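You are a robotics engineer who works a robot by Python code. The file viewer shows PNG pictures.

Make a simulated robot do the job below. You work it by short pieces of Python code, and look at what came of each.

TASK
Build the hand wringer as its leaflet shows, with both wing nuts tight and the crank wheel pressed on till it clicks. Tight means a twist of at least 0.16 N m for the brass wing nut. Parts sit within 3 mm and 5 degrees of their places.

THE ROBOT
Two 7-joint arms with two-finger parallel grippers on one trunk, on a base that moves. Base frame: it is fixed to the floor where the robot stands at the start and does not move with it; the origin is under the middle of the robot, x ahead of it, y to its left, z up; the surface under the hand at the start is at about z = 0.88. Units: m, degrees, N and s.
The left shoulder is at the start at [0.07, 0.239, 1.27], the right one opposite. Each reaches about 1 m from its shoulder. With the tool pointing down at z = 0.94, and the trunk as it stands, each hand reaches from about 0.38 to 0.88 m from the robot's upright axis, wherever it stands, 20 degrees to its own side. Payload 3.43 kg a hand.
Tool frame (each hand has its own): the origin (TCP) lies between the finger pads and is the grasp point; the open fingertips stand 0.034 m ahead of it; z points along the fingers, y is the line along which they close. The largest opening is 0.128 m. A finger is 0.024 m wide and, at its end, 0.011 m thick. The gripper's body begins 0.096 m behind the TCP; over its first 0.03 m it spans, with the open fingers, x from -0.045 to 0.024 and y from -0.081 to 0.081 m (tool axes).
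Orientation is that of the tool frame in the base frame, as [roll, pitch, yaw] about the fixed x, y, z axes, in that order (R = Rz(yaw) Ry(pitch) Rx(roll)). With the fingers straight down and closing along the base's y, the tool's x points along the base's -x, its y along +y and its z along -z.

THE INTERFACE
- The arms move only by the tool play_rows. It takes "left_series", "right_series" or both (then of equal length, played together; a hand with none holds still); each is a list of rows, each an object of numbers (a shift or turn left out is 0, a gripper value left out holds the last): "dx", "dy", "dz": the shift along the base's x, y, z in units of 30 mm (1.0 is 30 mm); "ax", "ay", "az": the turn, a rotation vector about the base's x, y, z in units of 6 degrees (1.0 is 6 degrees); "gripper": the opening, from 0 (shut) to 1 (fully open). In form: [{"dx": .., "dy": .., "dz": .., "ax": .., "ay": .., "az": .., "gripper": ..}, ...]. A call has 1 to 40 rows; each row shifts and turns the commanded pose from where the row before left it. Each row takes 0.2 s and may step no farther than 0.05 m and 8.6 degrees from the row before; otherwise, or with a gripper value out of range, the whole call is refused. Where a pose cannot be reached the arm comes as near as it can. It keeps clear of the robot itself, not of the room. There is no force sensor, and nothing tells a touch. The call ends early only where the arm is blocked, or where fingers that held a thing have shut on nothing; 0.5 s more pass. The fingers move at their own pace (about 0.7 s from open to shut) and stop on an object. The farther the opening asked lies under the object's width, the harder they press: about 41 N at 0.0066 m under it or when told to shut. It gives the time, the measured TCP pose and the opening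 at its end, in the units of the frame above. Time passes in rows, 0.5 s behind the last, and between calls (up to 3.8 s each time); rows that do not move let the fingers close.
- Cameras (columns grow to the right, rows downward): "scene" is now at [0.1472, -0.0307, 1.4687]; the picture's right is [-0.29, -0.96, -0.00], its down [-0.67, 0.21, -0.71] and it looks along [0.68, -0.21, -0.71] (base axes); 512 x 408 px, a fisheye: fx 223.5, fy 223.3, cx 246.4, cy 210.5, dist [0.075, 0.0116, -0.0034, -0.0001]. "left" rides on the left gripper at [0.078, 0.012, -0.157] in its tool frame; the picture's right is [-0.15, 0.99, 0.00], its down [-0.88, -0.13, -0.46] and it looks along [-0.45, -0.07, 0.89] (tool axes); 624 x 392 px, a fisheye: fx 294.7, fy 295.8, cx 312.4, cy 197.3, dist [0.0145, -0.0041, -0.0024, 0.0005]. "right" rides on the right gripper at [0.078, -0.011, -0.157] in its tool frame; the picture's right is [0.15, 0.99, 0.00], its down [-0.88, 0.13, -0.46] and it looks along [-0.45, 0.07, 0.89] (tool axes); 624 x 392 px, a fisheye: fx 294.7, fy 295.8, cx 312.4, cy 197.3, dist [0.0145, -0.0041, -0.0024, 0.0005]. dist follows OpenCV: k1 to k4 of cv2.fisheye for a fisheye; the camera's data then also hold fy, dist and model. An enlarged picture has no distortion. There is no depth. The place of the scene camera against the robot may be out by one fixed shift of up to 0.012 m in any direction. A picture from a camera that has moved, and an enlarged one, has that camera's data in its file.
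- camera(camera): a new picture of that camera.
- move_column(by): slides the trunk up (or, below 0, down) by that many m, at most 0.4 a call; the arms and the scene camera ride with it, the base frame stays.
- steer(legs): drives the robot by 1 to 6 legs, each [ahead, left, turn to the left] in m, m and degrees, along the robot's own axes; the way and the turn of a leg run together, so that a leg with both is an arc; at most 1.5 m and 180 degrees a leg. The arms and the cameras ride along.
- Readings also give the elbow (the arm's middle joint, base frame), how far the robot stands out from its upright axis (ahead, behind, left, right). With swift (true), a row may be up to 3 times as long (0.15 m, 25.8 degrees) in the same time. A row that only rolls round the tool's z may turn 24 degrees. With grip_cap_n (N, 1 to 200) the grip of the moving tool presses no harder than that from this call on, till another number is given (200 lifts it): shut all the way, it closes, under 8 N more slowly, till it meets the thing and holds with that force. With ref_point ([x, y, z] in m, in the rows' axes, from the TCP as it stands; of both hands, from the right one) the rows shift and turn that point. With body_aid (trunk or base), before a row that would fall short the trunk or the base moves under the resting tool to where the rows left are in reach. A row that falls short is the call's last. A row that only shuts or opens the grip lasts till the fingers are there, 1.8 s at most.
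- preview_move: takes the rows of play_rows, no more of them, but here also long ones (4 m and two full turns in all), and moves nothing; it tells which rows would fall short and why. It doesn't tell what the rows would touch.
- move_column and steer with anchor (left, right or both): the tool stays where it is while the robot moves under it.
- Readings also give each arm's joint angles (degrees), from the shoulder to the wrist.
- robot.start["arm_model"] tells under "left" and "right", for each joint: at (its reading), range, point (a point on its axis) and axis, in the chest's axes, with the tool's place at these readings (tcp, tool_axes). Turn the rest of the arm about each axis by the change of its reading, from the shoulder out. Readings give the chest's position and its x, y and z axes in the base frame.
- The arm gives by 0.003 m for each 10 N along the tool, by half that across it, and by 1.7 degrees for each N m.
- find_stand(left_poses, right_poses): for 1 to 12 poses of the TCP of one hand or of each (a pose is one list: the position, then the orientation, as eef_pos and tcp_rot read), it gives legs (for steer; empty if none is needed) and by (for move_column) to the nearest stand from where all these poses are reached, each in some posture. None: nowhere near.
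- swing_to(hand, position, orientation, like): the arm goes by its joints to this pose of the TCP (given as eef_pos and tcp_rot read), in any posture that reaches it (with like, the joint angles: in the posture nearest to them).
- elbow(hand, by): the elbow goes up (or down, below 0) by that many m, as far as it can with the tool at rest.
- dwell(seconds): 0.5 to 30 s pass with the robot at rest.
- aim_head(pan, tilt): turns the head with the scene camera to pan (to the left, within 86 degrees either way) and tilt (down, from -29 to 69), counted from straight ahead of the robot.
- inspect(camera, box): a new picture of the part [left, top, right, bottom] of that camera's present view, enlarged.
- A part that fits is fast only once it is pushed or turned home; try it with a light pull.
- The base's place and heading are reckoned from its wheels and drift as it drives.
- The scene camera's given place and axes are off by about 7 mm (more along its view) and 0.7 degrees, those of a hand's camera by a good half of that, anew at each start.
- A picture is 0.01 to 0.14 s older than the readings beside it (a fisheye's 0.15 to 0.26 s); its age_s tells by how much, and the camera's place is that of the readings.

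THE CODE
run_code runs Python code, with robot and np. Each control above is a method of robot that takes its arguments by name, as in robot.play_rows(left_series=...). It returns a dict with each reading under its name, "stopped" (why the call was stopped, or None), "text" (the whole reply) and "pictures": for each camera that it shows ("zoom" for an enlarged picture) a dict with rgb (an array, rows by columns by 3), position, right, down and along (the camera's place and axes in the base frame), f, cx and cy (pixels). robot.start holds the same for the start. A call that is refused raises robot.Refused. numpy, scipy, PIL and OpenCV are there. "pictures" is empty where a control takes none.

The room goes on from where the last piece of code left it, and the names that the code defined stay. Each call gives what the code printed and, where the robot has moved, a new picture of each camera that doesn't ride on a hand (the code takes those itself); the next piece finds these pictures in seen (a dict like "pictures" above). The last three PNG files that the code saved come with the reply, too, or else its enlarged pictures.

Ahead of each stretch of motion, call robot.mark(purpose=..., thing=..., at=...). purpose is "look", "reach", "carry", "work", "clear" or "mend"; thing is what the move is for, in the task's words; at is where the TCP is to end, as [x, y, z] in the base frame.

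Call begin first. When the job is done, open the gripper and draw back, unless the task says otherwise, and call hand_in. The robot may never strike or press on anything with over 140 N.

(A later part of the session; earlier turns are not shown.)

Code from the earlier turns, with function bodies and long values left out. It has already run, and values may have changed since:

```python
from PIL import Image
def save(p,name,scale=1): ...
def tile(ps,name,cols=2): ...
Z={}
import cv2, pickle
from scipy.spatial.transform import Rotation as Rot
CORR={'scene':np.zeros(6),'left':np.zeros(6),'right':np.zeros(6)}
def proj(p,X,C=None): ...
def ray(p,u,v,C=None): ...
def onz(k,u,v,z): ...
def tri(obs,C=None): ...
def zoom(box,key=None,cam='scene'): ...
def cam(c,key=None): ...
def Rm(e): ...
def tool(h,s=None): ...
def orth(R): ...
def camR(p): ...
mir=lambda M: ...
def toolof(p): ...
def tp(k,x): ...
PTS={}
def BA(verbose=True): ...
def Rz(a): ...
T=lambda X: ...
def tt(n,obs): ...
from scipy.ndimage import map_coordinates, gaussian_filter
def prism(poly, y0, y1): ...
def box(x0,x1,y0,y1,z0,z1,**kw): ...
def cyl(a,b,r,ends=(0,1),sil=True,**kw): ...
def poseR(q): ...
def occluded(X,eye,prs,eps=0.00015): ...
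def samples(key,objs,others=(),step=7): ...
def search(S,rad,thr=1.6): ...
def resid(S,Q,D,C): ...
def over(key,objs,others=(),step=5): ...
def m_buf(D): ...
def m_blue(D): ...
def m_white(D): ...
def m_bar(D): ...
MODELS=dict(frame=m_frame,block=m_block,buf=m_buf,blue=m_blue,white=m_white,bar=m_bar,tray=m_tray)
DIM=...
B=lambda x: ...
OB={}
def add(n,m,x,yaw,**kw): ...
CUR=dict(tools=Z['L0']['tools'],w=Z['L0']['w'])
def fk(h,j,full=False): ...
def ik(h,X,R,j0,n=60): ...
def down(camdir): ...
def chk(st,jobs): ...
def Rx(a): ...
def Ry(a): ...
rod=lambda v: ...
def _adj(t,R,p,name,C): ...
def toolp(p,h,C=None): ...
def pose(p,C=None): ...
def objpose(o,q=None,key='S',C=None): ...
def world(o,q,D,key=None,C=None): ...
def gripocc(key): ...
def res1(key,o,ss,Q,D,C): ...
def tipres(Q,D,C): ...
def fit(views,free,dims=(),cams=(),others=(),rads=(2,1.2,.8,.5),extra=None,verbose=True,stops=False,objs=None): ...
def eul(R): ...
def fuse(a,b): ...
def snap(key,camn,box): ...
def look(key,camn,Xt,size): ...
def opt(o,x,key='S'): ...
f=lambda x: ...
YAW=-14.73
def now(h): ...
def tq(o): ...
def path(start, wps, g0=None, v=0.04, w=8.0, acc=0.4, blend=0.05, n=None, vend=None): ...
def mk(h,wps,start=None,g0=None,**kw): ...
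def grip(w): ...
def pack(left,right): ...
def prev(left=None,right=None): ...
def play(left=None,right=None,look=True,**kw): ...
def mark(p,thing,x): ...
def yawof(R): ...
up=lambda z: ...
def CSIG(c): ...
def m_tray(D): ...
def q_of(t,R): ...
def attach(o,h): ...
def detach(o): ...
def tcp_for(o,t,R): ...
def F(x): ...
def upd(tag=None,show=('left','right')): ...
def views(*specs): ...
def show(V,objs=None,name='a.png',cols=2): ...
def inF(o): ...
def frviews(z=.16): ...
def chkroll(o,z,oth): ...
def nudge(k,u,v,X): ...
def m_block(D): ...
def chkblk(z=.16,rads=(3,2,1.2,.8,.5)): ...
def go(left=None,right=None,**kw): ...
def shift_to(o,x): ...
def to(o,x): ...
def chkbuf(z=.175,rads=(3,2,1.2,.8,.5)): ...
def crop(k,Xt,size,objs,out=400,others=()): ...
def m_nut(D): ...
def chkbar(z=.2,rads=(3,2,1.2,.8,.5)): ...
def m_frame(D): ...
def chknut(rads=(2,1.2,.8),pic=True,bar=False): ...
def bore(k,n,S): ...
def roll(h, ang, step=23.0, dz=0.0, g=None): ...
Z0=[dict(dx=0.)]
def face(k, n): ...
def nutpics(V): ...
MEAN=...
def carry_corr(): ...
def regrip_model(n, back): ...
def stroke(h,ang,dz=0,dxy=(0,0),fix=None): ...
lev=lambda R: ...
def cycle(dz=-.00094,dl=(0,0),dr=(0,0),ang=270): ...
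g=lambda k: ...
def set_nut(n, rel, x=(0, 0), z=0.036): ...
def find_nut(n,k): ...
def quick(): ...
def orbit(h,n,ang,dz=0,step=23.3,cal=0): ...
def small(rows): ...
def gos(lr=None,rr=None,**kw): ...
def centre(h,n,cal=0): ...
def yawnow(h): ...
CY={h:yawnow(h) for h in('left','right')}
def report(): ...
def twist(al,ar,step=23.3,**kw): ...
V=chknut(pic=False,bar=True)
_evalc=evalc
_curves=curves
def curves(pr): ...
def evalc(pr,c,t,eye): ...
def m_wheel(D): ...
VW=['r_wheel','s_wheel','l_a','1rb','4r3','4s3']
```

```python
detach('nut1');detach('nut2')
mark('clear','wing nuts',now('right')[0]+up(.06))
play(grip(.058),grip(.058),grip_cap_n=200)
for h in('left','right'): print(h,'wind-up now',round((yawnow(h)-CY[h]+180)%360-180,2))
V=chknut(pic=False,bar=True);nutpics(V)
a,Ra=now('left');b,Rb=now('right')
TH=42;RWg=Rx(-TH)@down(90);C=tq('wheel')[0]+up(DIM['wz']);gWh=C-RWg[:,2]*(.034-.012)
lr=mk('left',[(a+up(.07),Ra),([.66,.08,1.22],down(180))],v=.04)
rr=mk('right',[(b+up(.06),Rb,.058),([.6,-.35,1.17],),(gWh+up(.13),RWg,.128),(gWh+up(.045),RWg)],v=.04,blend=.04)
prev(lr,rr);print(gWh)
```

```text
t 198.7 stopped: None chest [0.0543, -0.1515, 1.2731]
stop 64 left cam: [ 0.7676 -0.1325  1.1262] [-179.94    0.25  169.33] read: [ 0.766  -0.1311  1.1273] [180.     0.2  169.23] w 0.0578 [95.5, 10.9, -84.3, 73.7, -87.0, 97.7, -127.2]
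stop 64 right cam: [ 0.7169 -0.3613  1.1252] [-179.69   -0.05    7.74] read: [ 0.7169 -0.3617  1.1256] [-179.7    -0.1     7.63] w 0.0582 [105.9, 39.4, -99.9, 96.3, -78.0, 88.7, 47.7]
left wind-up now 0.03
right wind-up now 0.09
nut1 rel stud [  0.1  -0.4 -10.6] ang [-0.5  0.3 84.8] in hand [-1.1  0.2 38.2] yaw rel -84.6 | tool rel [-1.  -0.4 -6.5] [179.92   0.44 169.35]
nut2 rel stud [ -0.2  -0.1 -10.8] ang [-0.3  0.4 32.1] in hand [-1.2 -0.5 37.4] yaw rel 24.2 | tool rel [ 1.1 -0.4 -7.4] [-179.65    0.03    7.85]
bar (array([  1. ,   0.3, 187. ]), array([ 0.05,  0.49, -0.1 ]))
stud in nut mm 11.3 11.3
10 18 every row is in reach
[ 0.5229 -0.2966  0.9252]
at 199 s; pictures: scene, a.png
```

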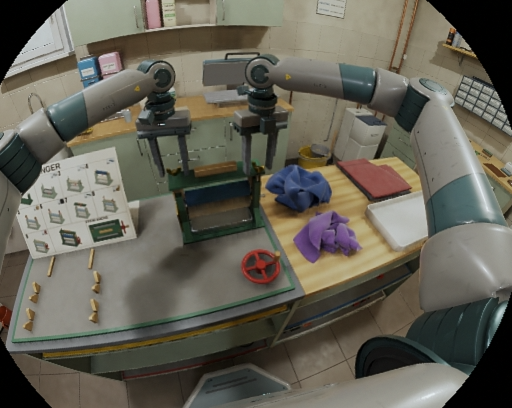

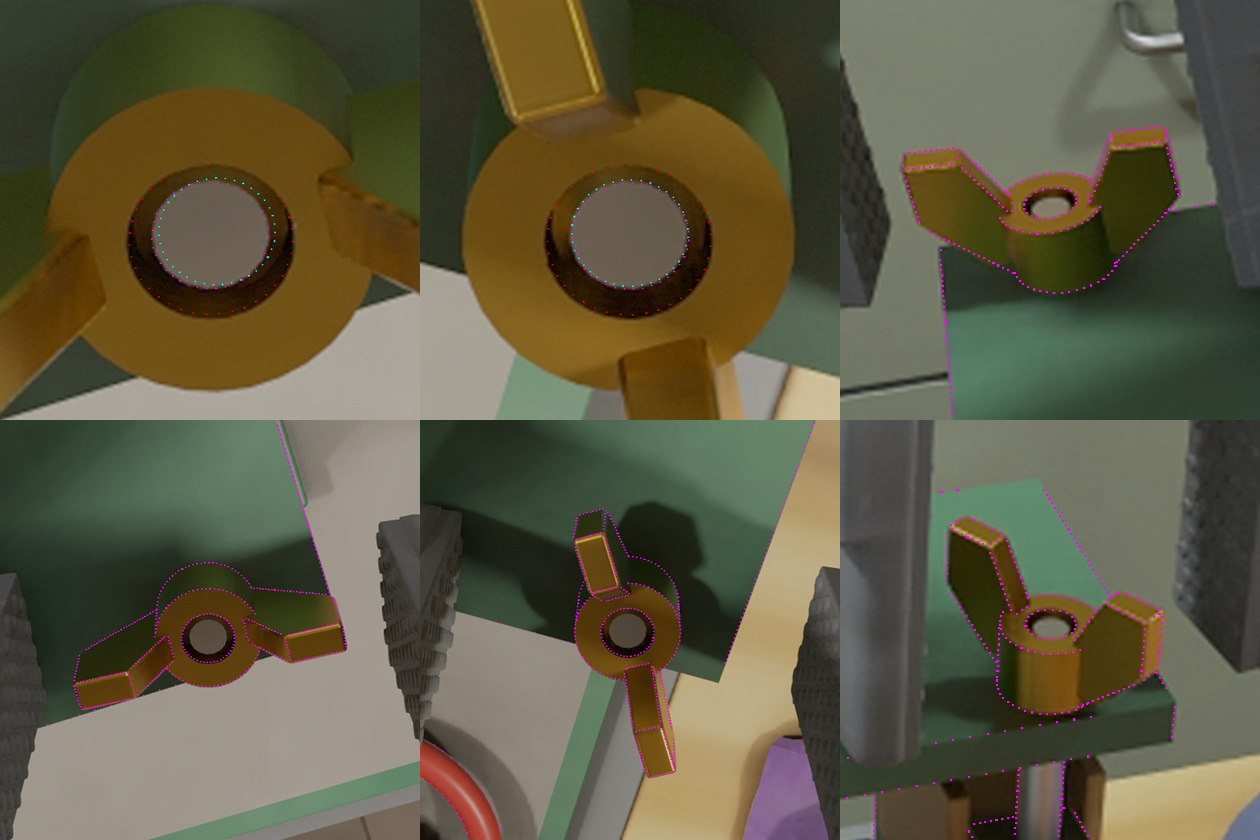

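```python
mark('reach','crank wheel',gWh)
go(lr,rr)
SSIG=[.003]*3+[.004]*3
V=views(('right',C,.15),('scene',C,.16),('scene',F([0,0,.1]),.33),('right',F([-.04,-.11,.05]),.16),('scene',[.78,-.58,.93],.33),('right',[.75,-.58,.93],.33))
show(V,cols=3)
```

```text
10 18 every row is in reach
t 203.8 stopped: None chest [0.0544, -0.1496, 1.2747]
stop 65 left cam: [0.6617 0.078  1.2181] [-179.82   -0.05  179.82] read: [0.6598 0.0785 1.2204] [-179.9    -0.1   179.63] w 0.0578 [108.7, 40.9, -87.5, 103.2, -72.7, 100.8, -115.7]
stop 65 right cam: [ 0.5203 -0.2992  0.9698] [179.66  41.89  89.86] read: [ 0.5198 -0.2981  0.9703] [179.6   41.8   89.93] w 0.1277 [101.1, 9.1, -124.5, 120.3, -84.6, 96.4, 16.6]
at 204 s; pictures: scene, a.png
```

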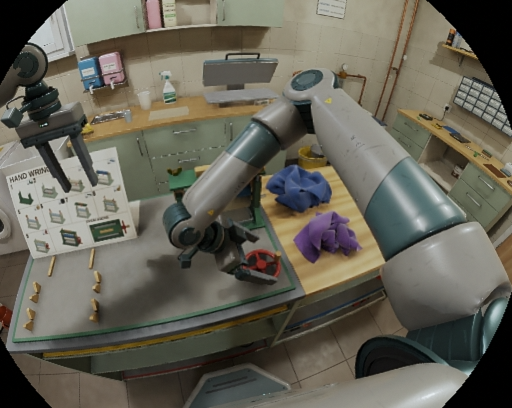

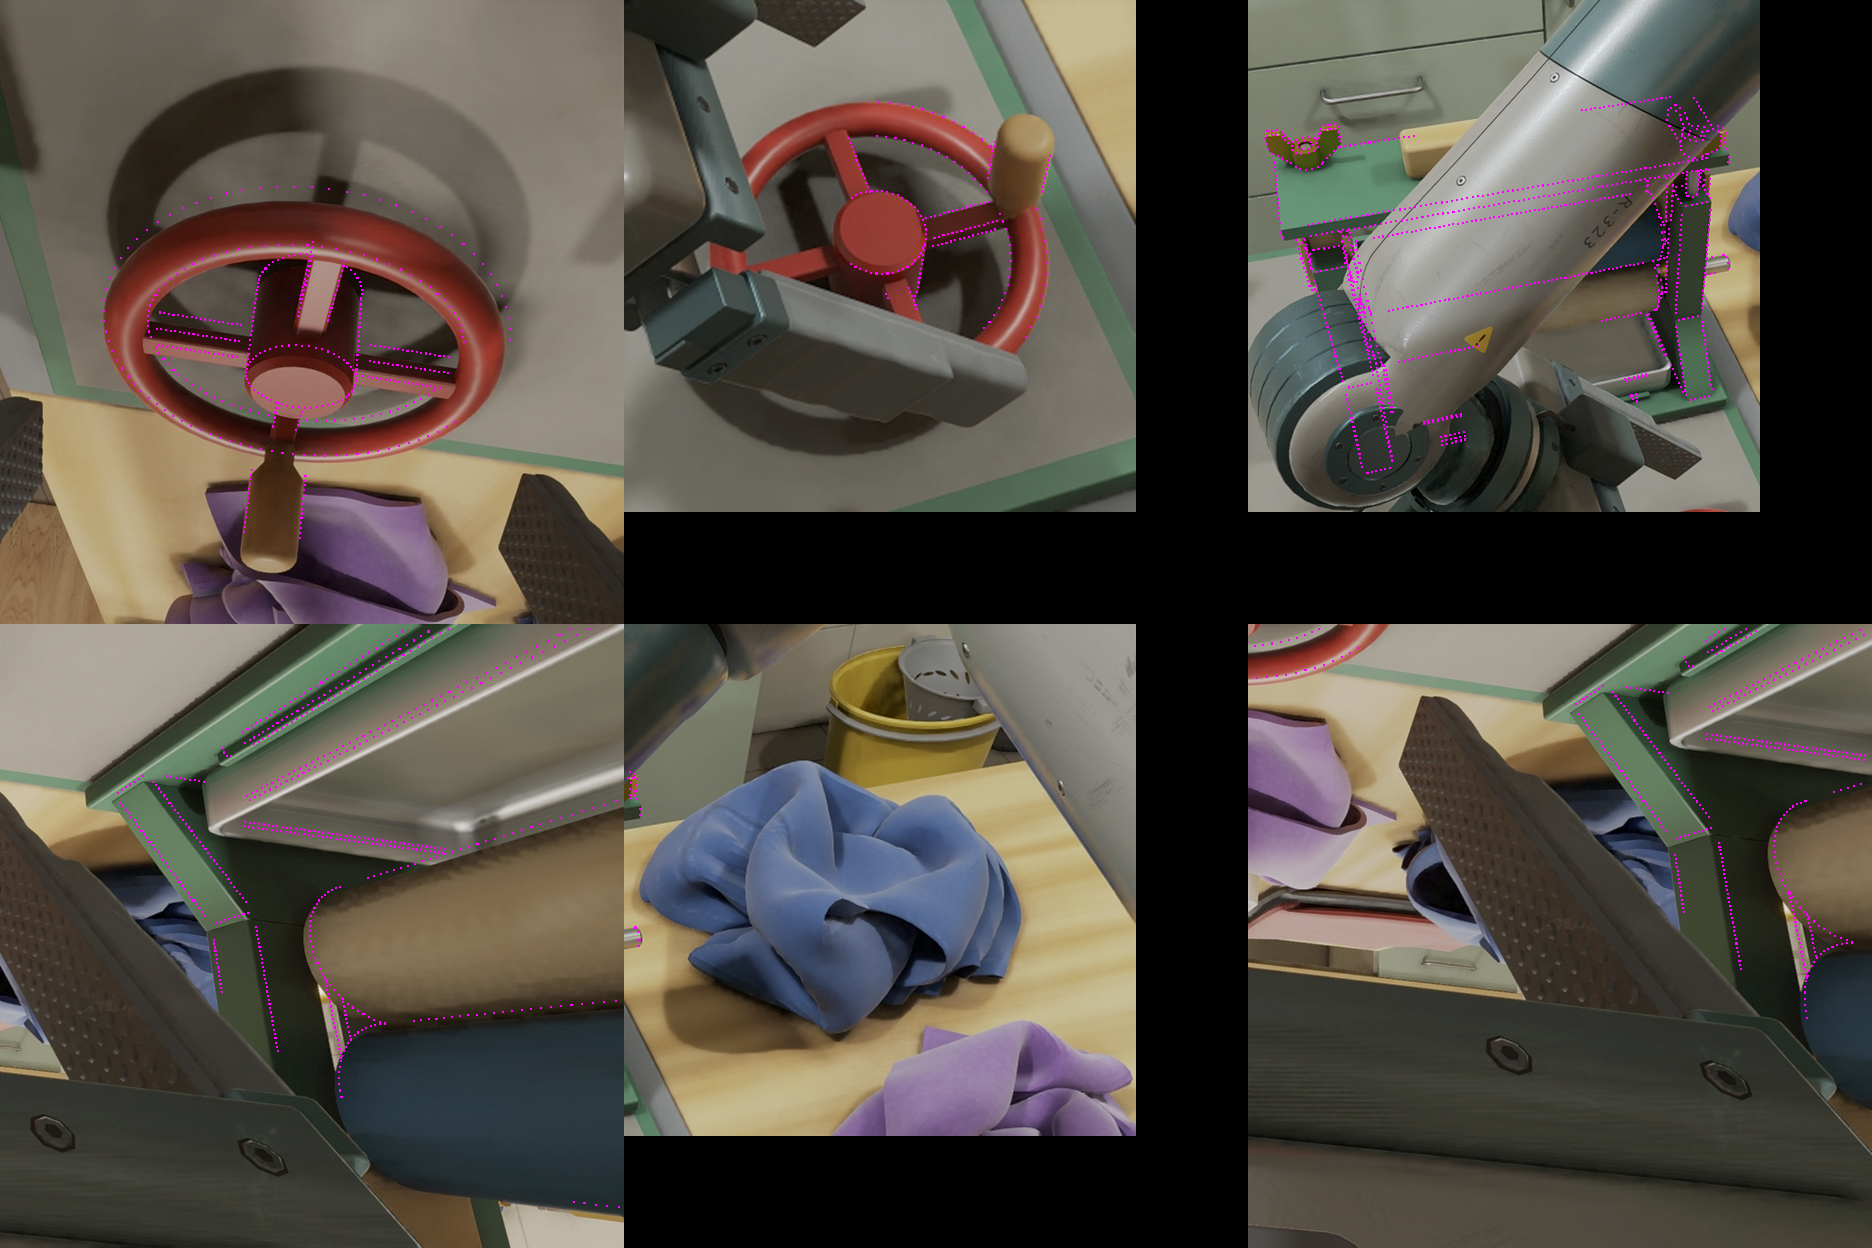

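```python
nudge(V[0],299,391,opt('wheel',[0,0,.03]))
CORR['right@65'][:3]=(CORR['right@65'][:3]+MEAN['right'][:3])/2+[0,0,-.0015]
fit([V[0],V[3]],{},objs=['wheel','frame','white','blue'],others=list(OB),stops=True,rads=(3,2,1.2,.8,.5))
tt('fold',[(V[4],202,282),('1lb',11,307)]);tt('fold2',[(V[4],202,282),(V[5],159,256)]);tt('peak',[(V[4],186,145),('1lb',201,470)])
t,d=ray(Z[V[5]],235,338);t=T(t);d=T(d);print(t+d*(-.57-t[1])/d[1]);t,d=ray(Z[V[5]],55,266);t=T(t);d=T(d);print('purple',t+d*(-.57-t[1])/d[1])
print(now('right')[0],gWh+up(.045))
im0=[over(V[0],['wheel']),over(V[3],list(OB))]
assert np.linalg.norm(now('right')[0]-gWh-up(.045))<.006
go(right=mk('right',[(gWh+up(.03),RWg),(gWh,RWg)],v=.02,vend=.008)+Z0+grip(0))
CORR['right@'+CUR['stop']]=CORR['right@65'].copy()
V=views(('right',C+up(.005),.15),('scene',C,.16),('right',F([-.04,-.11,.05]),.16),('left',C,.16))
fit(V[2:3],{},objs=['frame','white','blue'],others=list(OB),stops=True,rads=(2,1.2,.8,.5))
fit([V[0],V[2]],{'wheel':[0,1,5]},objs=['wheel','frame','white','blue'],others=list(OB),stops=True,rads=(2,1.2,.8,.5))
print(now('right')[0],gWh)
tile(im0+[over(V[i],list(OB)) for i in(0,1)],'a.png')
```

```text
n 668 med 0.38
right@65 [ 2.5  4.4 -1.3  0.4  3.9  0.8] sd [0.2 0.2 0.2 1.8 1.1 1.4]
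fold [ 0.6994 -0.5005  1.0066] [6.8, 6.8]
fold2 [ 0.6937 -0.5163  0.9602] [32.4, 32.4]
peak [ 0.8008 -0.5215  0.9986] [24.3, 24.3]
[ 0.739  -0.57    0.9738]
purple [ 0.6213 -0.57    0.9425]
[ 0.5214 -0.2938  0.9687] [ 0.5229 -0.2966  0.9702]
0 8 every row is in reach
t 206.8 stopped: None chest [0.0545, -0.1495, 1.2747]
stop 66 right cam: [ 0.5218 -0.3014  0.9266] [179.77  42.04  89.94] read: [ 0.5231 -0.3002  0.9271] [179.8   41.9   90.03] w 0.109 [96.5, 8.3, -127.2, 117.5, -88.8, 95.0, 16.9]
n 267 med 0.25
right@66 [ 1.6  3.7 -2.7  0.1  1.1  2.3] sd [0.4 1.  0.7 2.6 3.  3.4]
n 578 med 0.35
wheel [ 0.5228 -0.3108  0.8885] [   0.      0.   -104.13] sd [0.36 0.98 0.31]
right@66 [ 1.4  4.2 -2.2 -0.3  3.5  1.8] sd [0.3 0.9 0.2 2.1 1.  3.3]
[ 0.5228 -0.2964  0.9246] [ 0.5229 -0.2966  0.9252]
at 207 s; pictures: scene, a.png
```

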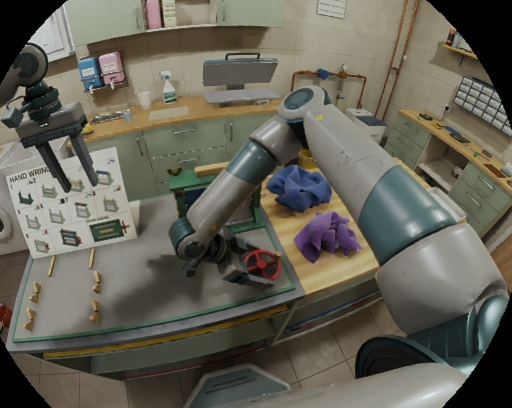

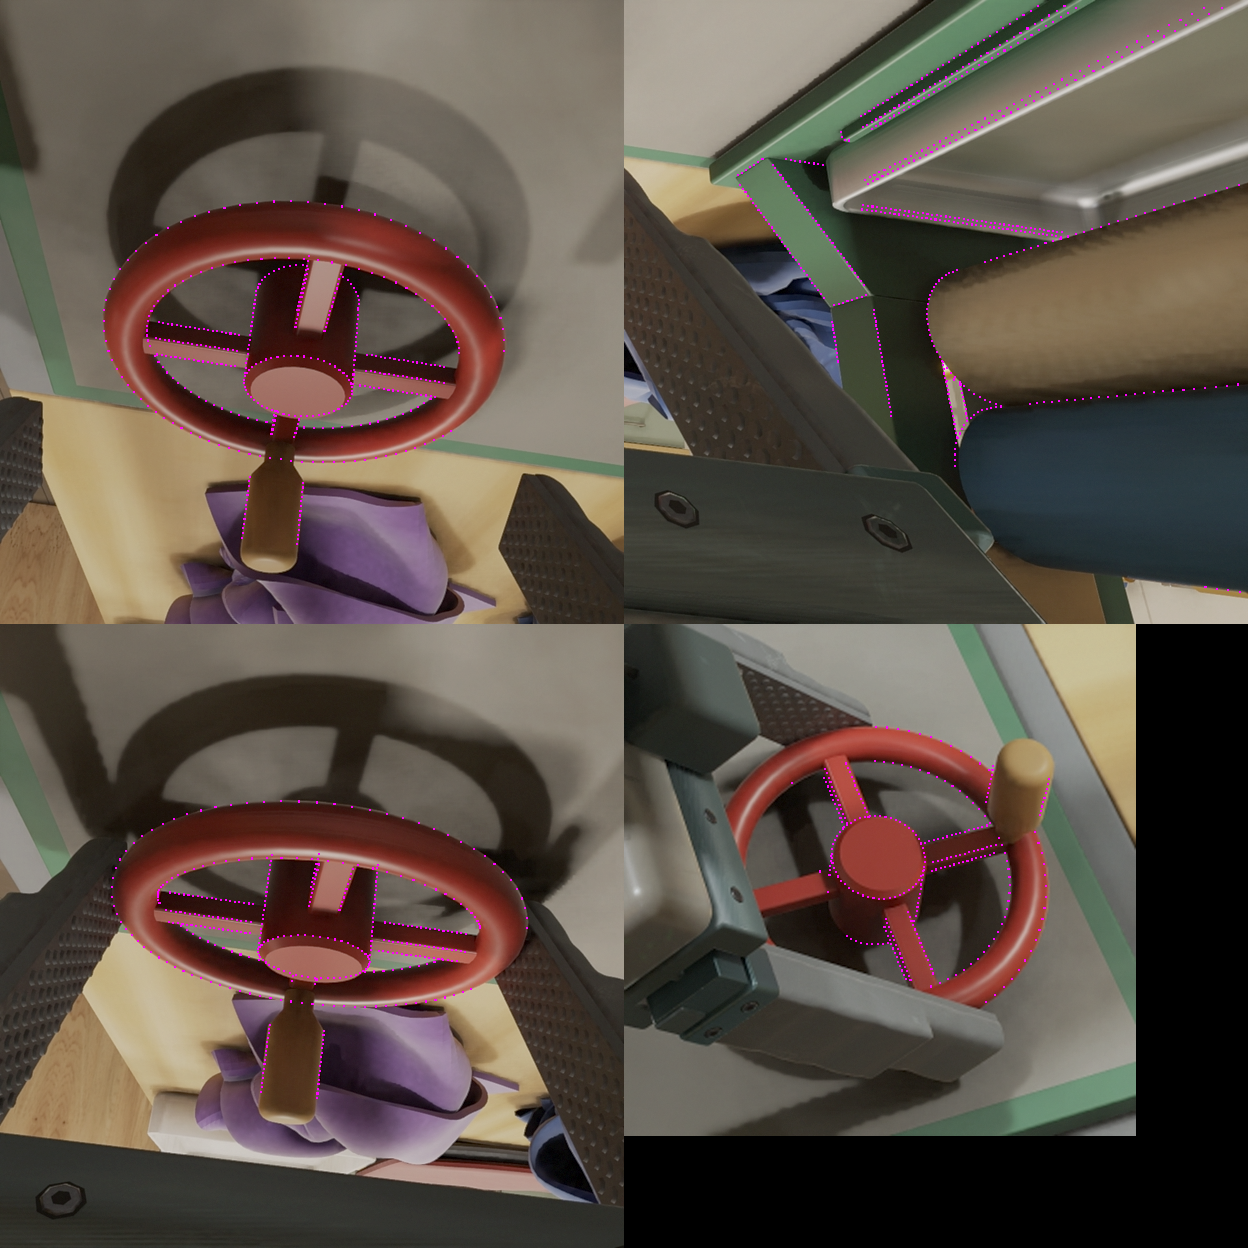

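```python
attach('wheel','right');print(OB['wheel']['q'])
xs=np.arange(.66,.99,.005);ys=np.arange(-.76,-.42,.005);zs=np.arange(.885,1.06,.005)
G=np.stack(np.meshgrid(xs,ys,zs,indexing='ij'),-1).reshape(-1,3);GB=G@Rz(YAW).T
votes=np.zeros(len(G));blue=np.zeros(len(G));ks=[k for k in Z if k[0] in'LRS' and k[1:].isdigit()]+['1lb','s_cloth','r_cloth','l_fr','65s2','65r2']
for k in ks:
    p=Z[k];H,W=p['rgb'].shape[:2];hsv=cv2.cvtColor(p['rgb'].astype(np.uint8),cv2.COLOR_RGB2HSV)
    bg=(hsv[...,0]>8)&(hsv[...,0]<45)&(hsv[...,1]>75)&(hsv[...,2]>70);bg=cv2.erode(bg.astype(np.uint8),np.ones((3,3)))>0
    if p['cam']=='scene' and k not in('S0','S1','s_cloth','65s2'): continue
    t,R=pose(p);uv=np.round(proj(p,GB)).astype(int);ok=(uv[:,0]>=0)&(uv[:,1]>=0)&(uv[:,0]<W)&(uv[:,1]<H)&((GB-t)@R[:,2]>.02)
    votes[ok]+=bg[uv[ok,1],uv[ok,0]]
occ=(votes<2).reshape(len(xs),len(ys),len(zs));Hh=np.where(occ,zs,0).max(2)
print('Y',ys[::-4].round(2))
for i in range(0,len(xs),4): print(round(xs[i],2),(Hh[i,::-4]*1000).astype(int))
tile([Z['R10'],Z['R34'],Z['L1'],Z['R1']],'a.png')
```

```text
[ 0.0135 -0.0001  0.0365  0.      0.      0.    ]
Y [-0.42 -0.44 -0.46 -0.48 -0.5  -0.52 -0.54 -0.56 -0.58 -0.6  -0.62 -0.64 -0.66 -0.68 -0.7  -0.72 -0.74]
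0.66 [   0    0    0    0    0    0    0    0  900  900  885    0    0 1060 1060 1060 1060]
0.68 [   0    0    0    0    0    0    0    0  885    0    0    0    0    0 1060 1060 1060]
0.7 [   0    0    0    0    0  930  915    0    0    0    0    0    0    0    0 1060 1060]
0.72 [  0   0   0   0 985 970 960 940 955 950 935 905 885   0   0   0   0]
0.74 [   0    0 1045  960 1015 1005 1010  995  980  965  955  940  920  895 1060 1060 1060]
0.76 [   0    0 1050    0 1045 1030 1015 1005  995  975  970  955  940  920 1060 1060 1060]
0.78 [   0    0    0  990 1040 1060 1020 1005 1000  990  975  965  950  930 1060 1060 1060]
0.8 [   0    0    0  955 1035 1025 1055 1010  975  975  975  965  955  935  915 1035 1030]
0.82 [   0    0    0    0 1015 1010 1005 1005  995  970  975  965  950  935  920  895 1025]
0.84 [   0    0    0 1015  985  995  990  980  980  975  955  950  950  940  920  895 1020]
0.86 [  0   0   0 985 990 985 975 970 965 955 940 935 935 930 915 895   0]
0.88 [   0    0    0  950  965  960  975  975  960  950  940  925 1035  890  890    0    0]
0.9 [  0   0   0 890 935 935 950 955 960 945 930 920 905 895   0   0   0]
0.92 [   0    0    0    0  885  895  925  935  935  930  920  905  895    0    0 1060 1050]
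0.94 [   0    0    0    0    0    0    0    0    0    0    0    0    0 1055    0 1060 1060]
0.96 [   0    0    0    0    0    0    0 1060 1050    0    0 1060 1060 1055    0 1060 1060]
0.98 [   0    0 1060 1060    0 1050 1060 1060 1060 1035    0    0 1045 1055 1030 1035 1060]
at 207 s; pictures: a.png
```

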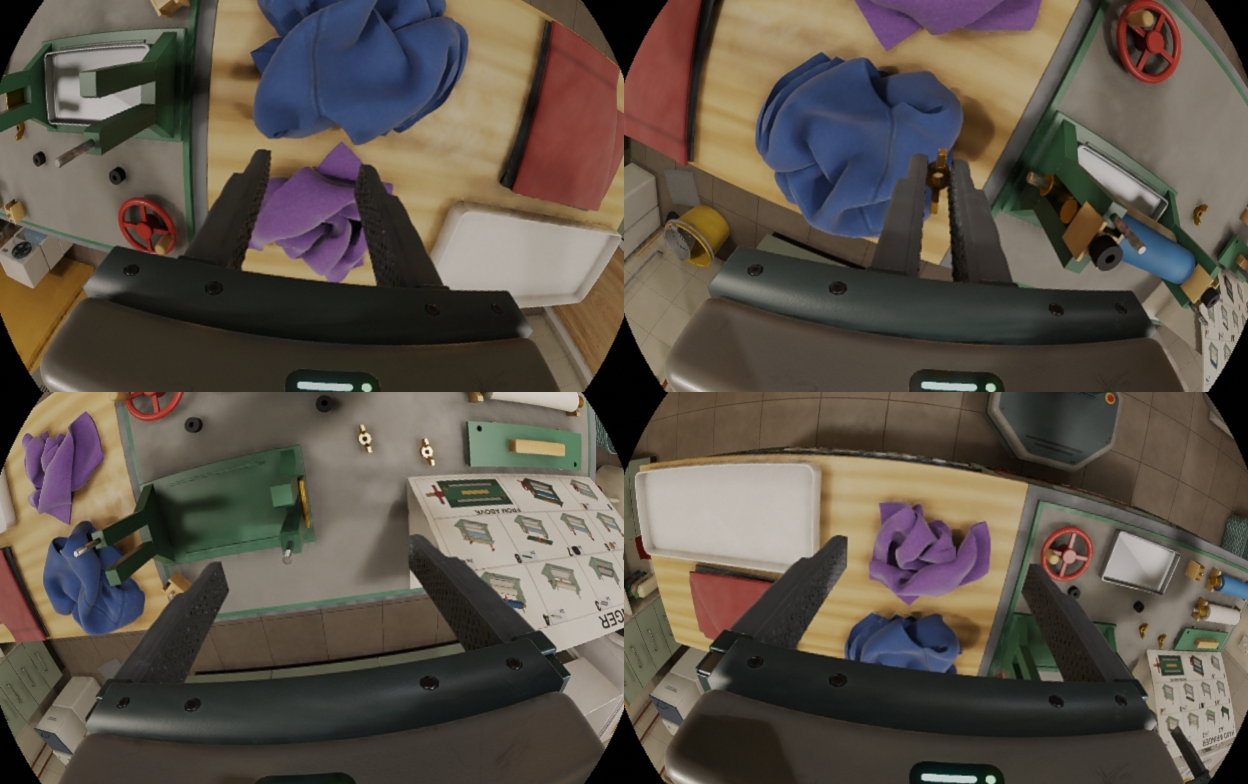

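```python
from scipy.ndimage import uniform_filter, median_filter
xs=np.arange(.66,.97,.0015);ys=np.arange(-.74,-.42,.0015);zs=np.arange(.88,1.04,.003)
XY=np.stack(np.meshgrid(xs,ys,indexing='ij'),-1).reshape(-1,2);ks=['R10','R34','65s2','s_cloth','1lb'];sc=[];cols=[]
Im={k:gaussian_filter(np.log(Z[k]['rgb'].astype(float)+10),(.7,.7,0)) for k in ks}
for z in zs:
    P=np.c_[XY,np.full(len(XY),z)]@Rz(YAW).T;N=[]
    for k in ks:
        uv=proj(Z[k],P);I=np.stack([map_coordinates(Im[k][...,c],uv[:,::-1].T,order=1,mode='nearest') for c in(0,2)],-1).reshape(len(xs),len(ys),2)
        I=I-gaussian_filter(I,(4,4,0));N.append(I/np.sqrt(gaussian_filter((I**2).sum(2),6)+2e-4)[...,None])
    sc.append(sum(gaussian_filter((N[i]*N[j]).sum(2),6).clip(0) for i in range(5) for j in range(i)))
Hh=median_filter(zs[np.argmax(sc,0)],5)
print('Y',ys[::-10].round(3)[:16])
for i in range(0,len(xs),13): print(round(xs[i],2),(Hh[i,::-10][:16]*1000).astype(int))
Image.new('RGB',(8,8)).save('a.png')
```

```text
Y [-0.421 -0.436 -0.451 -0.466 -0.481 -0.496 -0.511 -0.526 -0.541 -0.556 -0.571 -0.586 -0.601 -0.616 -0.631 -0.646]
0.66 [880 880 880 880 880 880 943 883 904 883 880 880 883 883 880 934]
0.68 [880 880 880 880 880 880 880 883 895 886 883 880 883 883 880 880]
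0.7 [880 880 880 880 880 880 994 880 895 901 883 880 880 904 898 892]
0.72 [880 880 880 880 949 931 976 979 964 952 949 943 895 898 898 889]
0.74 [ 880 1003  991  934  949  979  910  934  964  949  949  946  886  883  880  880]
0.76 [880 880 880 886 886 907 898 895 955 949 937 955 973 949 949 943]
0.78 [880 880 880 883 883 934 895 964 955 955 931 937 970 940 940 940]
0.8 [970 880 883 883 898 940 940 958 952 952 949 952 946 934 925 925]
0.82 [1000 1000  880  880  880  940  943  964  958  928  934  931  934  928  925  922]
0.84 [1012 1012  880  880  880  919  919  949  958  958  940  940  922  925  925  922]
0.85 [ 880 1006  880  880  955  919  928  925  952  952  952  949 1033  922  922  925]
0.87 [ 883  883  880  880  946  943  925  925  919  919  937  955  961 1030  928  928]
0.89 [ 880  973  880  880  928  934  934  922  919  916  916  952  937  937  931 1027]
0.91 [895 916 910 913 880 892 916 916 922 928 931 946 943 937 931 919]
0.93 [ 895  892 1033 1027 1009  961  901  901  907  916  925  928  955  955  961  985]
0.95 [1012  880 1030 1027  892  979  979  889  889 1024  979  919  919 1030  913 1039]
at 207 s; pictures: a.png
```

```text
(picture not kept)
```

```python
OB['wheel']['sg']=[.003,.001,.003,1,10,2]
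tw,Rw=tq('white');TIP=tw+Rw@[0,-.1575,0];print(TIP)
RWH=Rx(90)@Rz(-90)
mark('carry','crank wheel',tcp_for('wheel',TIP+[0,.021,0],RWH)[0])
p0,R0_=now('right')
go(right=mk('right',[(p0+up(.015),)],v=.007))
CORR['right@'+CUR['stop']]=CORR['right@66'].copy()
V=views(('right',C+up(.02),.15),('scene',C+up(.015),.16),('right',F([-.04,-.11,.05]),.16))
fit(V[2:3],{},objs=['frame','white','blue'],others=list(OB),stops=True,rads=(2,1.2,.8,.5),verbose=False)
fit(V[:2],{'wheel':range(6)},others=list(OB),rads=(3,2,1.2,.8,.5))
show(V[:2])
```

```text
[ 0.7422 -0.4004  0.9627]
0 5 every row is in reach
t 208.6 stopped: None chest [0.0545, -0.1495, 1.2747]
stop 67 right cam: [ 0.5217 -0.3008  0.9414] [179.74  41.94  89.88] read: [ 0.5219 -0.3     0.9421] [179.8   41.9   90.03] w 0.109 [98.0, 8.8, -126.1, 118.4, -87.5, 95.7, 16.6]
n 536 med 0.38
wheel [ 0.0133 -0.0002  0.0369] [-0.21 -0.01 -0.48] sd [0.08 0.1  0.14 0.15 0.14 0.19]
at 209 s; pictures: scene, a.png
```

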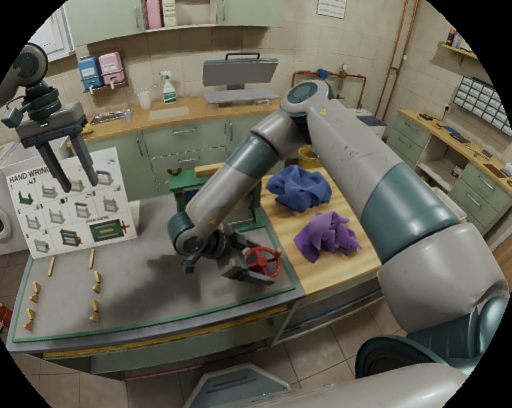

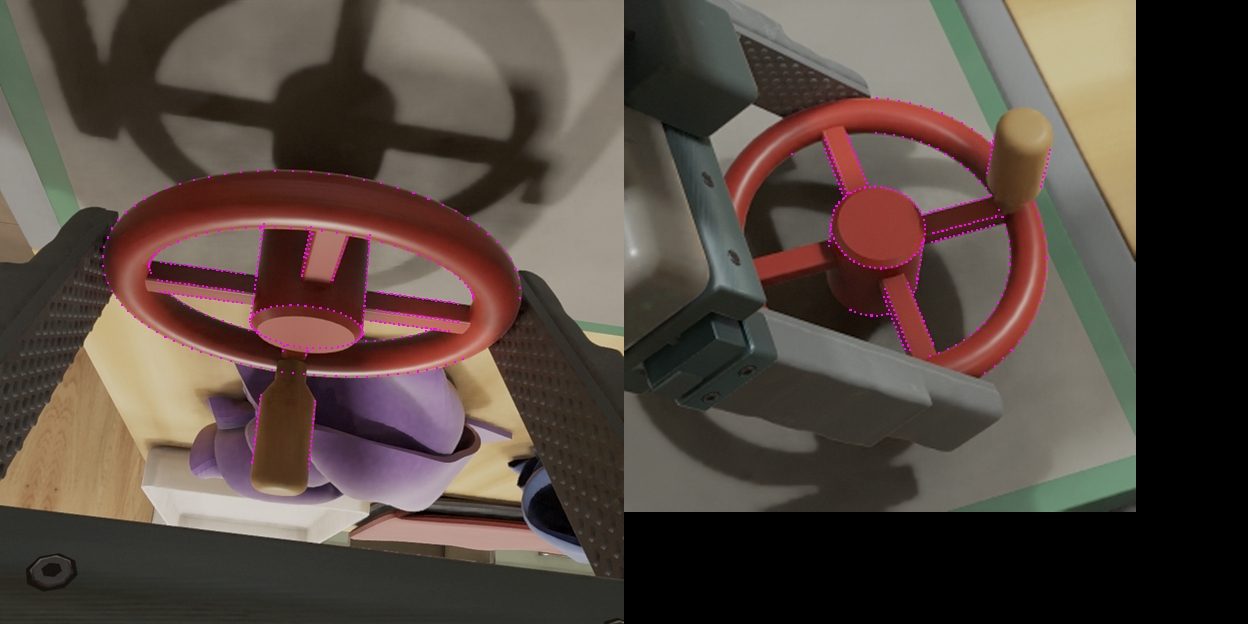

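```python
ph,Rh=tcp_for('wheel',TIP+[0,-.008,0],RWH);p0,R0_=now('right');print(ph,Rh[:,2],Rh[:,0])
assert np.degrees(Rot.from_matrix(Rh@R0_.T).magnitude())<95
rr=mk('right',[(p0+up(.07),R0_),([.6,-.44,1.075],Rh),(ph+[-.01,-.004,.07],Rh),(ph,Rh)],v=.03,w=6.5,acc=.3,vend=.01,blend=.04)
go(right=rr)
def chkwheel(rads=(3,2,1.2,.8),pic=True,fr=False):
    c=tq('wheel')[0]
    V=views(('right',c+[0,.005,0],.07),('right',c+[0,-.01,0],.15),('scene',c+[0,.005,0],.08),('scene',c+[0,0,.02],.17),('right',F([0,-.115,.12]),.12),('scene',F([0,0,.1]),.33),('left',F([0,0,.1]),.25))
    fit(V,{},objs=['frame','blk2','white','bar'],others=list(OB),stops=True,rads=rads,verbose=False)
    free={'wheel':range(6),'white':[0,1,2]}
    OB['white']['sg']=[.001,.001,.0005,1,1,1]
    if fr: free['frame']=[0,1,5]
    fit(V,free,objs=['frame','blk2','white','wheel'],others=list(OB),stops=True,rads=(2,1.2,.8,.5,.4))
    tw,Rw=tq('white');tip=tw+Rw@[0,-.1575,0];t,R=tq('wheel')
    print('hub face rel shaft tip',((t-tip)*1000).round(2),'axis',R[:,2].round(4),'white',inF('white'),'wheel',inF('wheel')[0])
    if pic: show(V[:4])
    return V,t-tip
V,e=chkwheel()
```

```text
[ 0.7422 -0.4447  0.9775] [ 0.0036  0.7428 -0.6695] [0.0006 0.6695 0.7428]
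0 28 every row is in reach
t 215.1 stopped: None chest [0.0542, -0.1515, 1.2721]
stop 68 right cam: [ 0.7402 -0.4497  0.9777] [-179.75  -48.1    89.38] read: [ 0.7404 -0.4497  0.9798] [-179.7   -48.2    89.43] w 0.109 [83.7, 55.3, -101.0, 75.9, -38.5, 63.5, -89.1]
n 3780 med 0.42
wheel [ 0.0131 -0.0001  0.0375] [-0.27  0.1  -0.2 ] sd [0.13 0.07 0.25 0.1  0.11 0.15]
white [ 0.7425 -0.2429  0.9623] [ -0.1   -0.32 -14.85] sd [0.1  0.17 0.2 ]
left@68 [ 0.   1.8  0.   0.3 -0.3  1.6] sd [0.7 0.7 1.2 1.8 1.8 1.2]
right@68 [ 1.8 -0.2 -0.4  0.2 -1.6  3.3] sd [0.1 0.2 0.2 1.4 0.9 1.2]
scene@68 [-0.1  1.4 -0.1 -1.3 -0.   3.2] sd [1.1 1.1 1.1 1.3 1.9 1.4]
hub face rel shaft tip [ -0.13 -12.43   0.47] axis [ 0.0005 -1.     -0.0055] white (array([-0.4,  1.2, 62. ]), array([-0.1 , -0.32, -0.12])) wheel [  -0.9 -168.7   62.7]
at 215 s; pictures: scene, a.png
```

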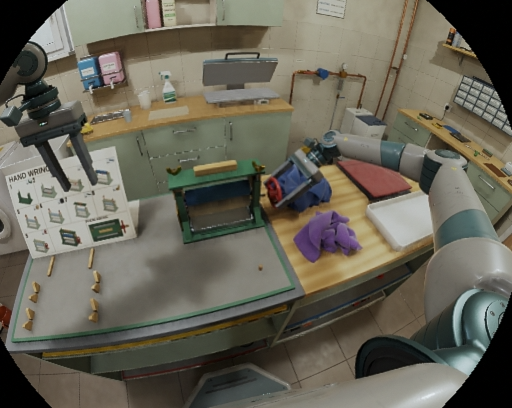

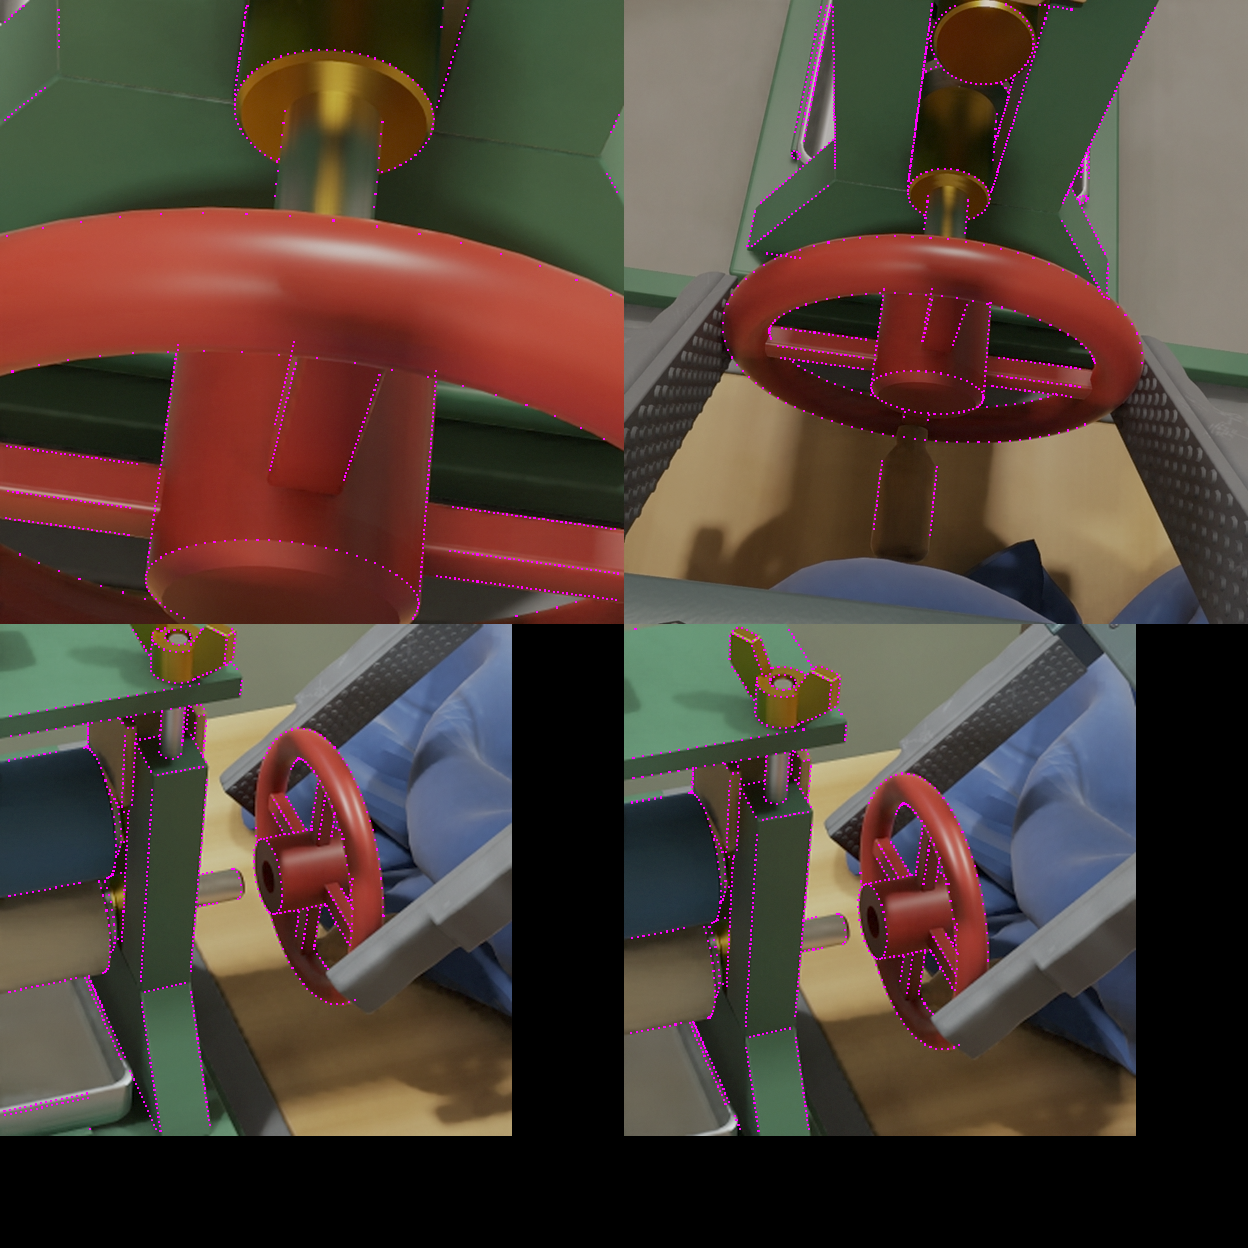

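```python
p0,_=now('right')
go(right=mk('right',[(p0-e+[0,-.0015,0],)],v=.005))
CORR['right@'+CUR['stop']]=CORR['right@68'].copy()
V,e=chkwheel(rads=(2,1.2,.8),pic=False)
k=views(('scene',[.523,-.311,.89],.05))[0]
tile([over(V[0],list(OB)),crop(V[2],TIP,.06,['wheel','white'],600,list(OB)),crop(k,[.523,-.311,.89],.06,[],600)],'a.png',3)
```

```text
0 5 every row is in reach
t 216.4 stopped: None chest [0.0542, -0.1514, 1.2721]
stop 69 right cam: [ 0.7385 -0.4367  0.9785] [-179.61  -48.09   89.48] read: [ 0.7396 -0.4381  0.9795] [-179.7   -48.2    89.43] w 0.109 [83.8, 54.9, -101.0, 77.2, -39.1, 62.2, -87.7]
n 4019 med 0.46
wheel [ 0.0132 -0.0001  0.0372] [-0.21  0.16 -0.18] sd [0.12 0.07 0.23 0.1  0.1  0.15]
white [ 0.7425 -0.2431  0.9623] [ -0.1   -0.32 -14.85] sd [0.11 0.16 0.2 ]
left@69 [ 0.1  2.2  0.  -0.4 -0.3  1.9] sd [0.7 0.7 1.2 1.8 1.8 1.2]
right@69 [ 1.9 -1.5 -0.9  0.2 -1.5  1.4] sd [0.1 0.1 0.1 1.2 1.  1.2]
scene@69 [-0.3  0.9 -0.4 -0.9 -0.4  3.6] sd [1.1 1.1 1.1 1.3 1.9 1.4]
hub face rel shaft tip [-0.87 -1.29  0.71] axis [-0.0006 -1.     -0.0066] white (array([-0.4,  1.1, 61.9]), array([-0.1 , -0.32, -0.12])) wheel [  -1.6 -157.7   62.9]
at 216 s; pictures: scene, a.png
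```

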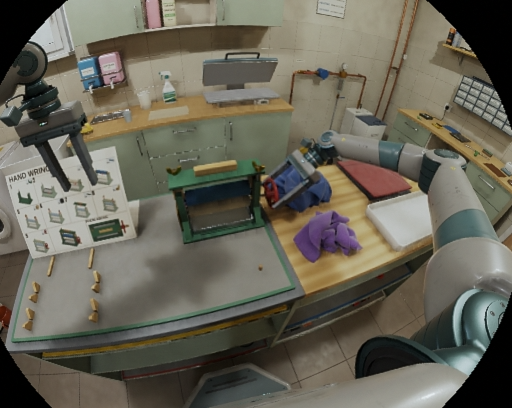

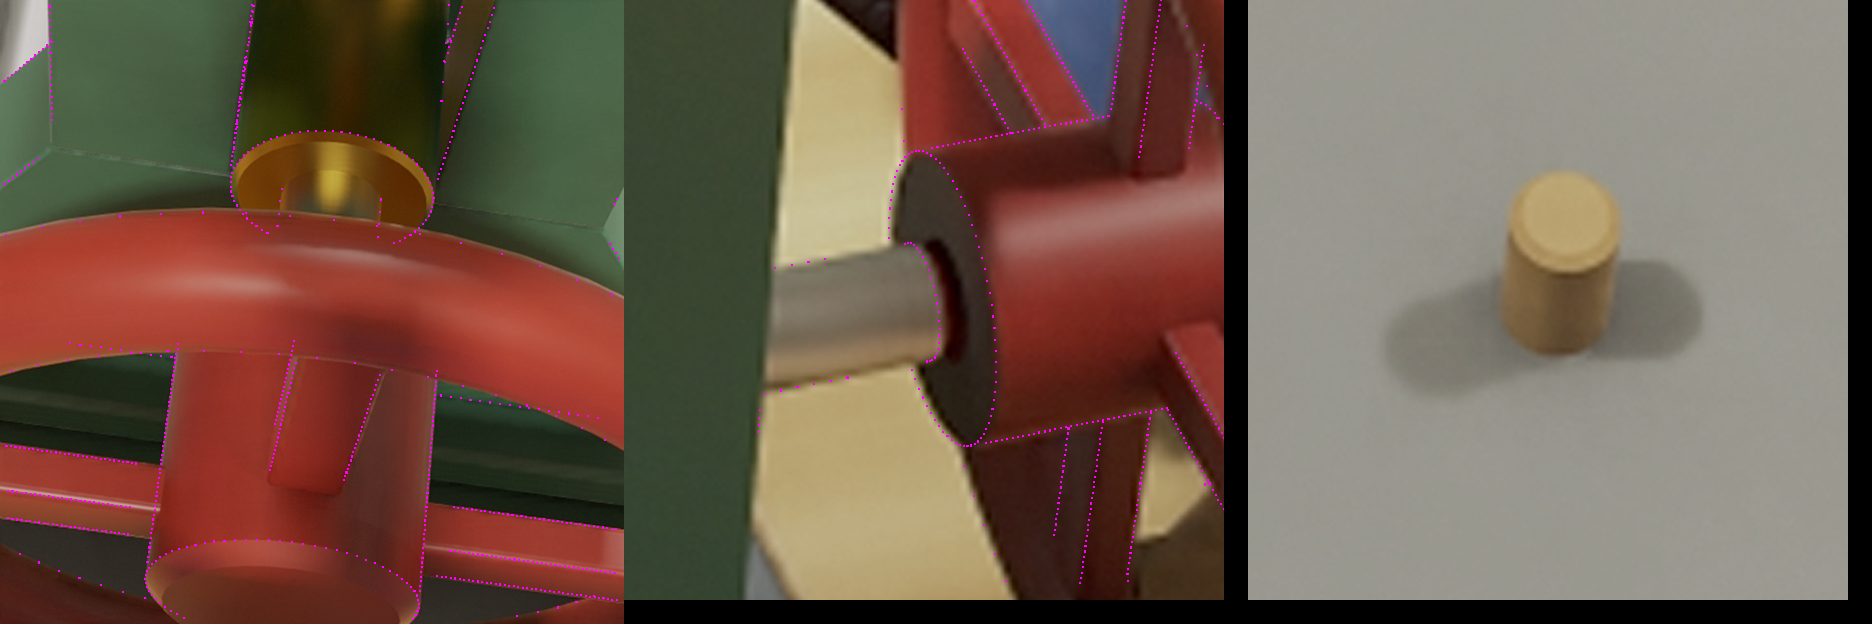

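```python
def wstep(d,v=.003,**kw):
    p0,_=now('right');c=CORR['right@'+CUR['stop']].copy()
    go(right=mk('right',[(p0+np.array(x),) for x in np.atleast_2d(d)],v=v,blend=.0003))
    CORR['right@'+CUR['stop']]=(c+CORR['right@68'])/2
    return chkwheel(rads=(2,1.2,.8),pic=False,**kw)
def wpic(V): tile([over(V[1],list(OB)),crop(V[2],TIP+[0,.005,0],.07,['wheel','white','frame'],600,list(OB))],'a.png',2)
V,e=wstep([-e[0],0,-e[2]])
if np.hypot(e[0],e[2])<.00045:
    V,e=wstep([[-e[0],.0004,-e[2]],[-e[0],-e[1]+.004,-e[2]]],v=.002)
wpic(V)
```

```text
0 2 every row is in reach
t 217.0 stopped: None chest [0.0542, -0.1514, 1.2721]
stop 70 right cam: [ 0.739  -0.4366  0.9781] [-179.63  -48.13   89.49] read: [ 0.7401 -0.4379  0.979 ] [-179.7   -48.2    89.43] w 0.109 [83.7, 54.9, -101.0, 77.1, -39.0, 62.2, -87.8]
n 4030 med 0.47
wheel [ 0.013  -0.0001  0.0376] [-0.31  0.08 -0.23] sd [0.12 0.07 0.23 0.1  0.11 0.15]
white [ 0.7425 -0.2431  0.9623] [ -0.1   -0.32 -14.85] sd [0.12 0.16 0.21]
left@70 [ 0.2  1.6 -0.2  0.4 -0.1  1.5] sd [0.8 0.7 1.2 1.8 1.8 1.2]
right@70 [ 1.9 -0.4 -0.2 -0.1 -1.6  1.4] sd [0.1 0.1 0.1 1.2 0.9 1.2]
scene@70 [-0.1  1.3 -0.4 -1.2 -0.2  2.9] sd [1.1 1.1 1.1 1.3 1.9 1.4]
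hub face rel shaft tip [-0.73  0.15  0.48] axis [ 0.0011 -1.     -0.0052] white (array([-0.4,  1.1, 61.9]), array([-0.1 , -0.32, -0.12])) wheel [  -1.5 -156.3   62.7]
at 217 s; pictures: scene, a.png
```

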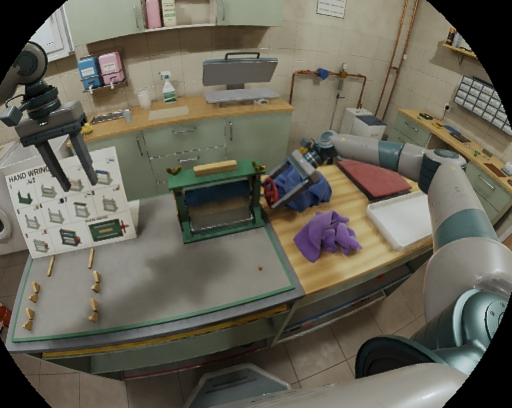

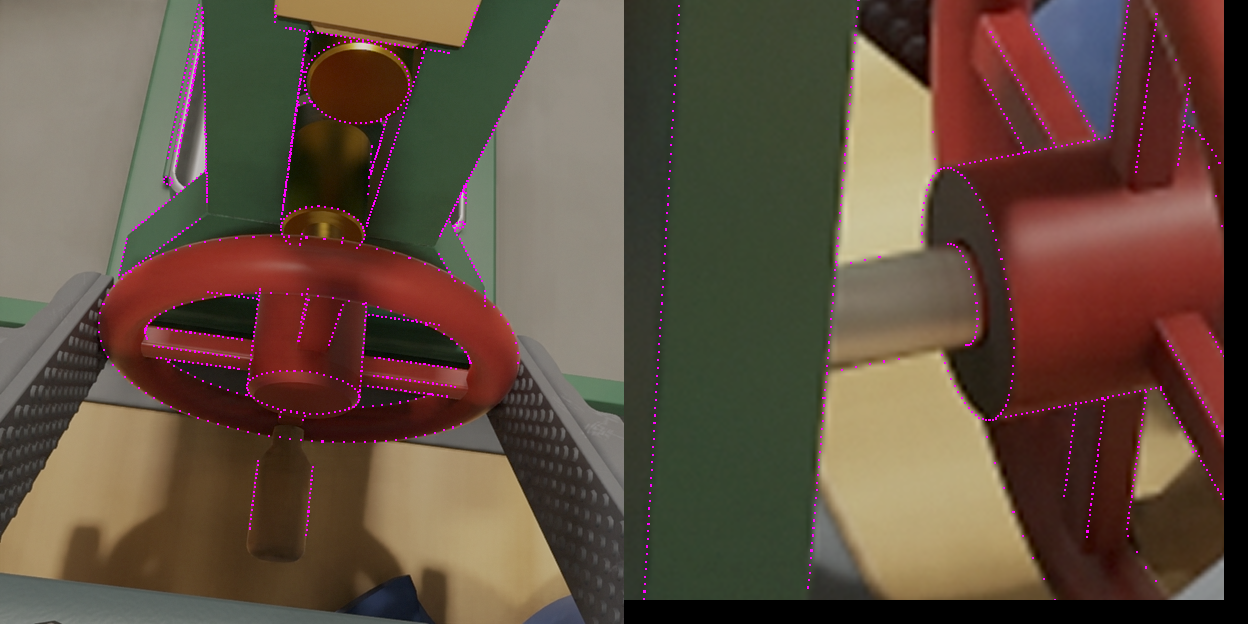

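```python
import inspect as _ins
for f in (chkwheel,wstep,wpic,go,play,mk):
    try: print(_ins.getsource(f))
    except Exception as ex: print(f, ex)
print(now('right'), TIP)
```

```text
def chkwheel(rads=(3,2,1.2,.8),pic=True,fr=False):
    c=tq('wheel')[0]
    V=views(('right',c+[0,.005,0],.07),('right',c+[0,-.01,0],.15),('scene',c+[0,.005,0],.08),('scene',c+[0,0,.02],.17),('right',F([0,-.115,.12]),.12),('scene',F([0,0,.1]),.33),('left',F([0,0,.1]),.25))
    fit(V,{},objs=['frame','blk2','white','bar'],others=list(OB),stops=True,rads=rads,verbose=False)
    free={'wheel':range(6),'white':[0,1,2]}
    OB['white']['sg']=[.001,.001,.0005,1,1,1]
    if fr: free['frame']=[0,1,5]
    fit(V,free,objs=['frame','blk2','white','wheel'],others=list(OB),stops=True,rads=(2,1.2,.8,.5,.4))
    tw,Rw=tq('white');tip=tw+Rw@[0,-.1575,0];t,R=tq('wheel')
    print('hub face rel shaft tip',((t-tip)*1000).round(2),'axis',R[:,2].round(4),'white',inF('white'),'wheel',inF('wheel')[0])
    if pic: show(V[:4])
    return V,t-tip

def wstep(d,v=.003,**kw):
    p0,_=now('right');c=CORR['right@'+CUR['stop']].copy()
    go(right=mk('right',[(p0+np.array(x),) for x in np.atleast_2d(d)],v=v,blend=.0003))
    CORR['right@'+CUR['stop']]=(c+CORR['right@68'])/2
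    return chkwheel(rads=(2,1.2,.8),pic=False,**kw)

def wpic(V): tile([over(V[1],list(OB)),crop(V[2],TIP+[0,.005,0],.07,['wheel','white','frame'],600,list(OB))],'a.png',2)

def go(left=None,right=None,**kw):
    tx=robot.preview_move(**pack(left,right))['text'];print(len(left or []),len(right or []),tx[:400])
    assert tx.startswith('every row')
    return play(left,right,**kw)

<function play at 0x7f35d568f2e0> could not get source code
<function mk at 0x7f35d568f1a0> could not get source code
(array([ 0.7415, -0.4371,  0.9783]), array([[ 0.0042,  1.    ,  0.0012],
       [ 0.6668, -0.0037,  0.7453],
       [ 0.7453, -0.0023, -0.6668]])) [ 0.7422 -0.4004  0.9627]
at 217 s; pictures: none, as the robot has not moved
```

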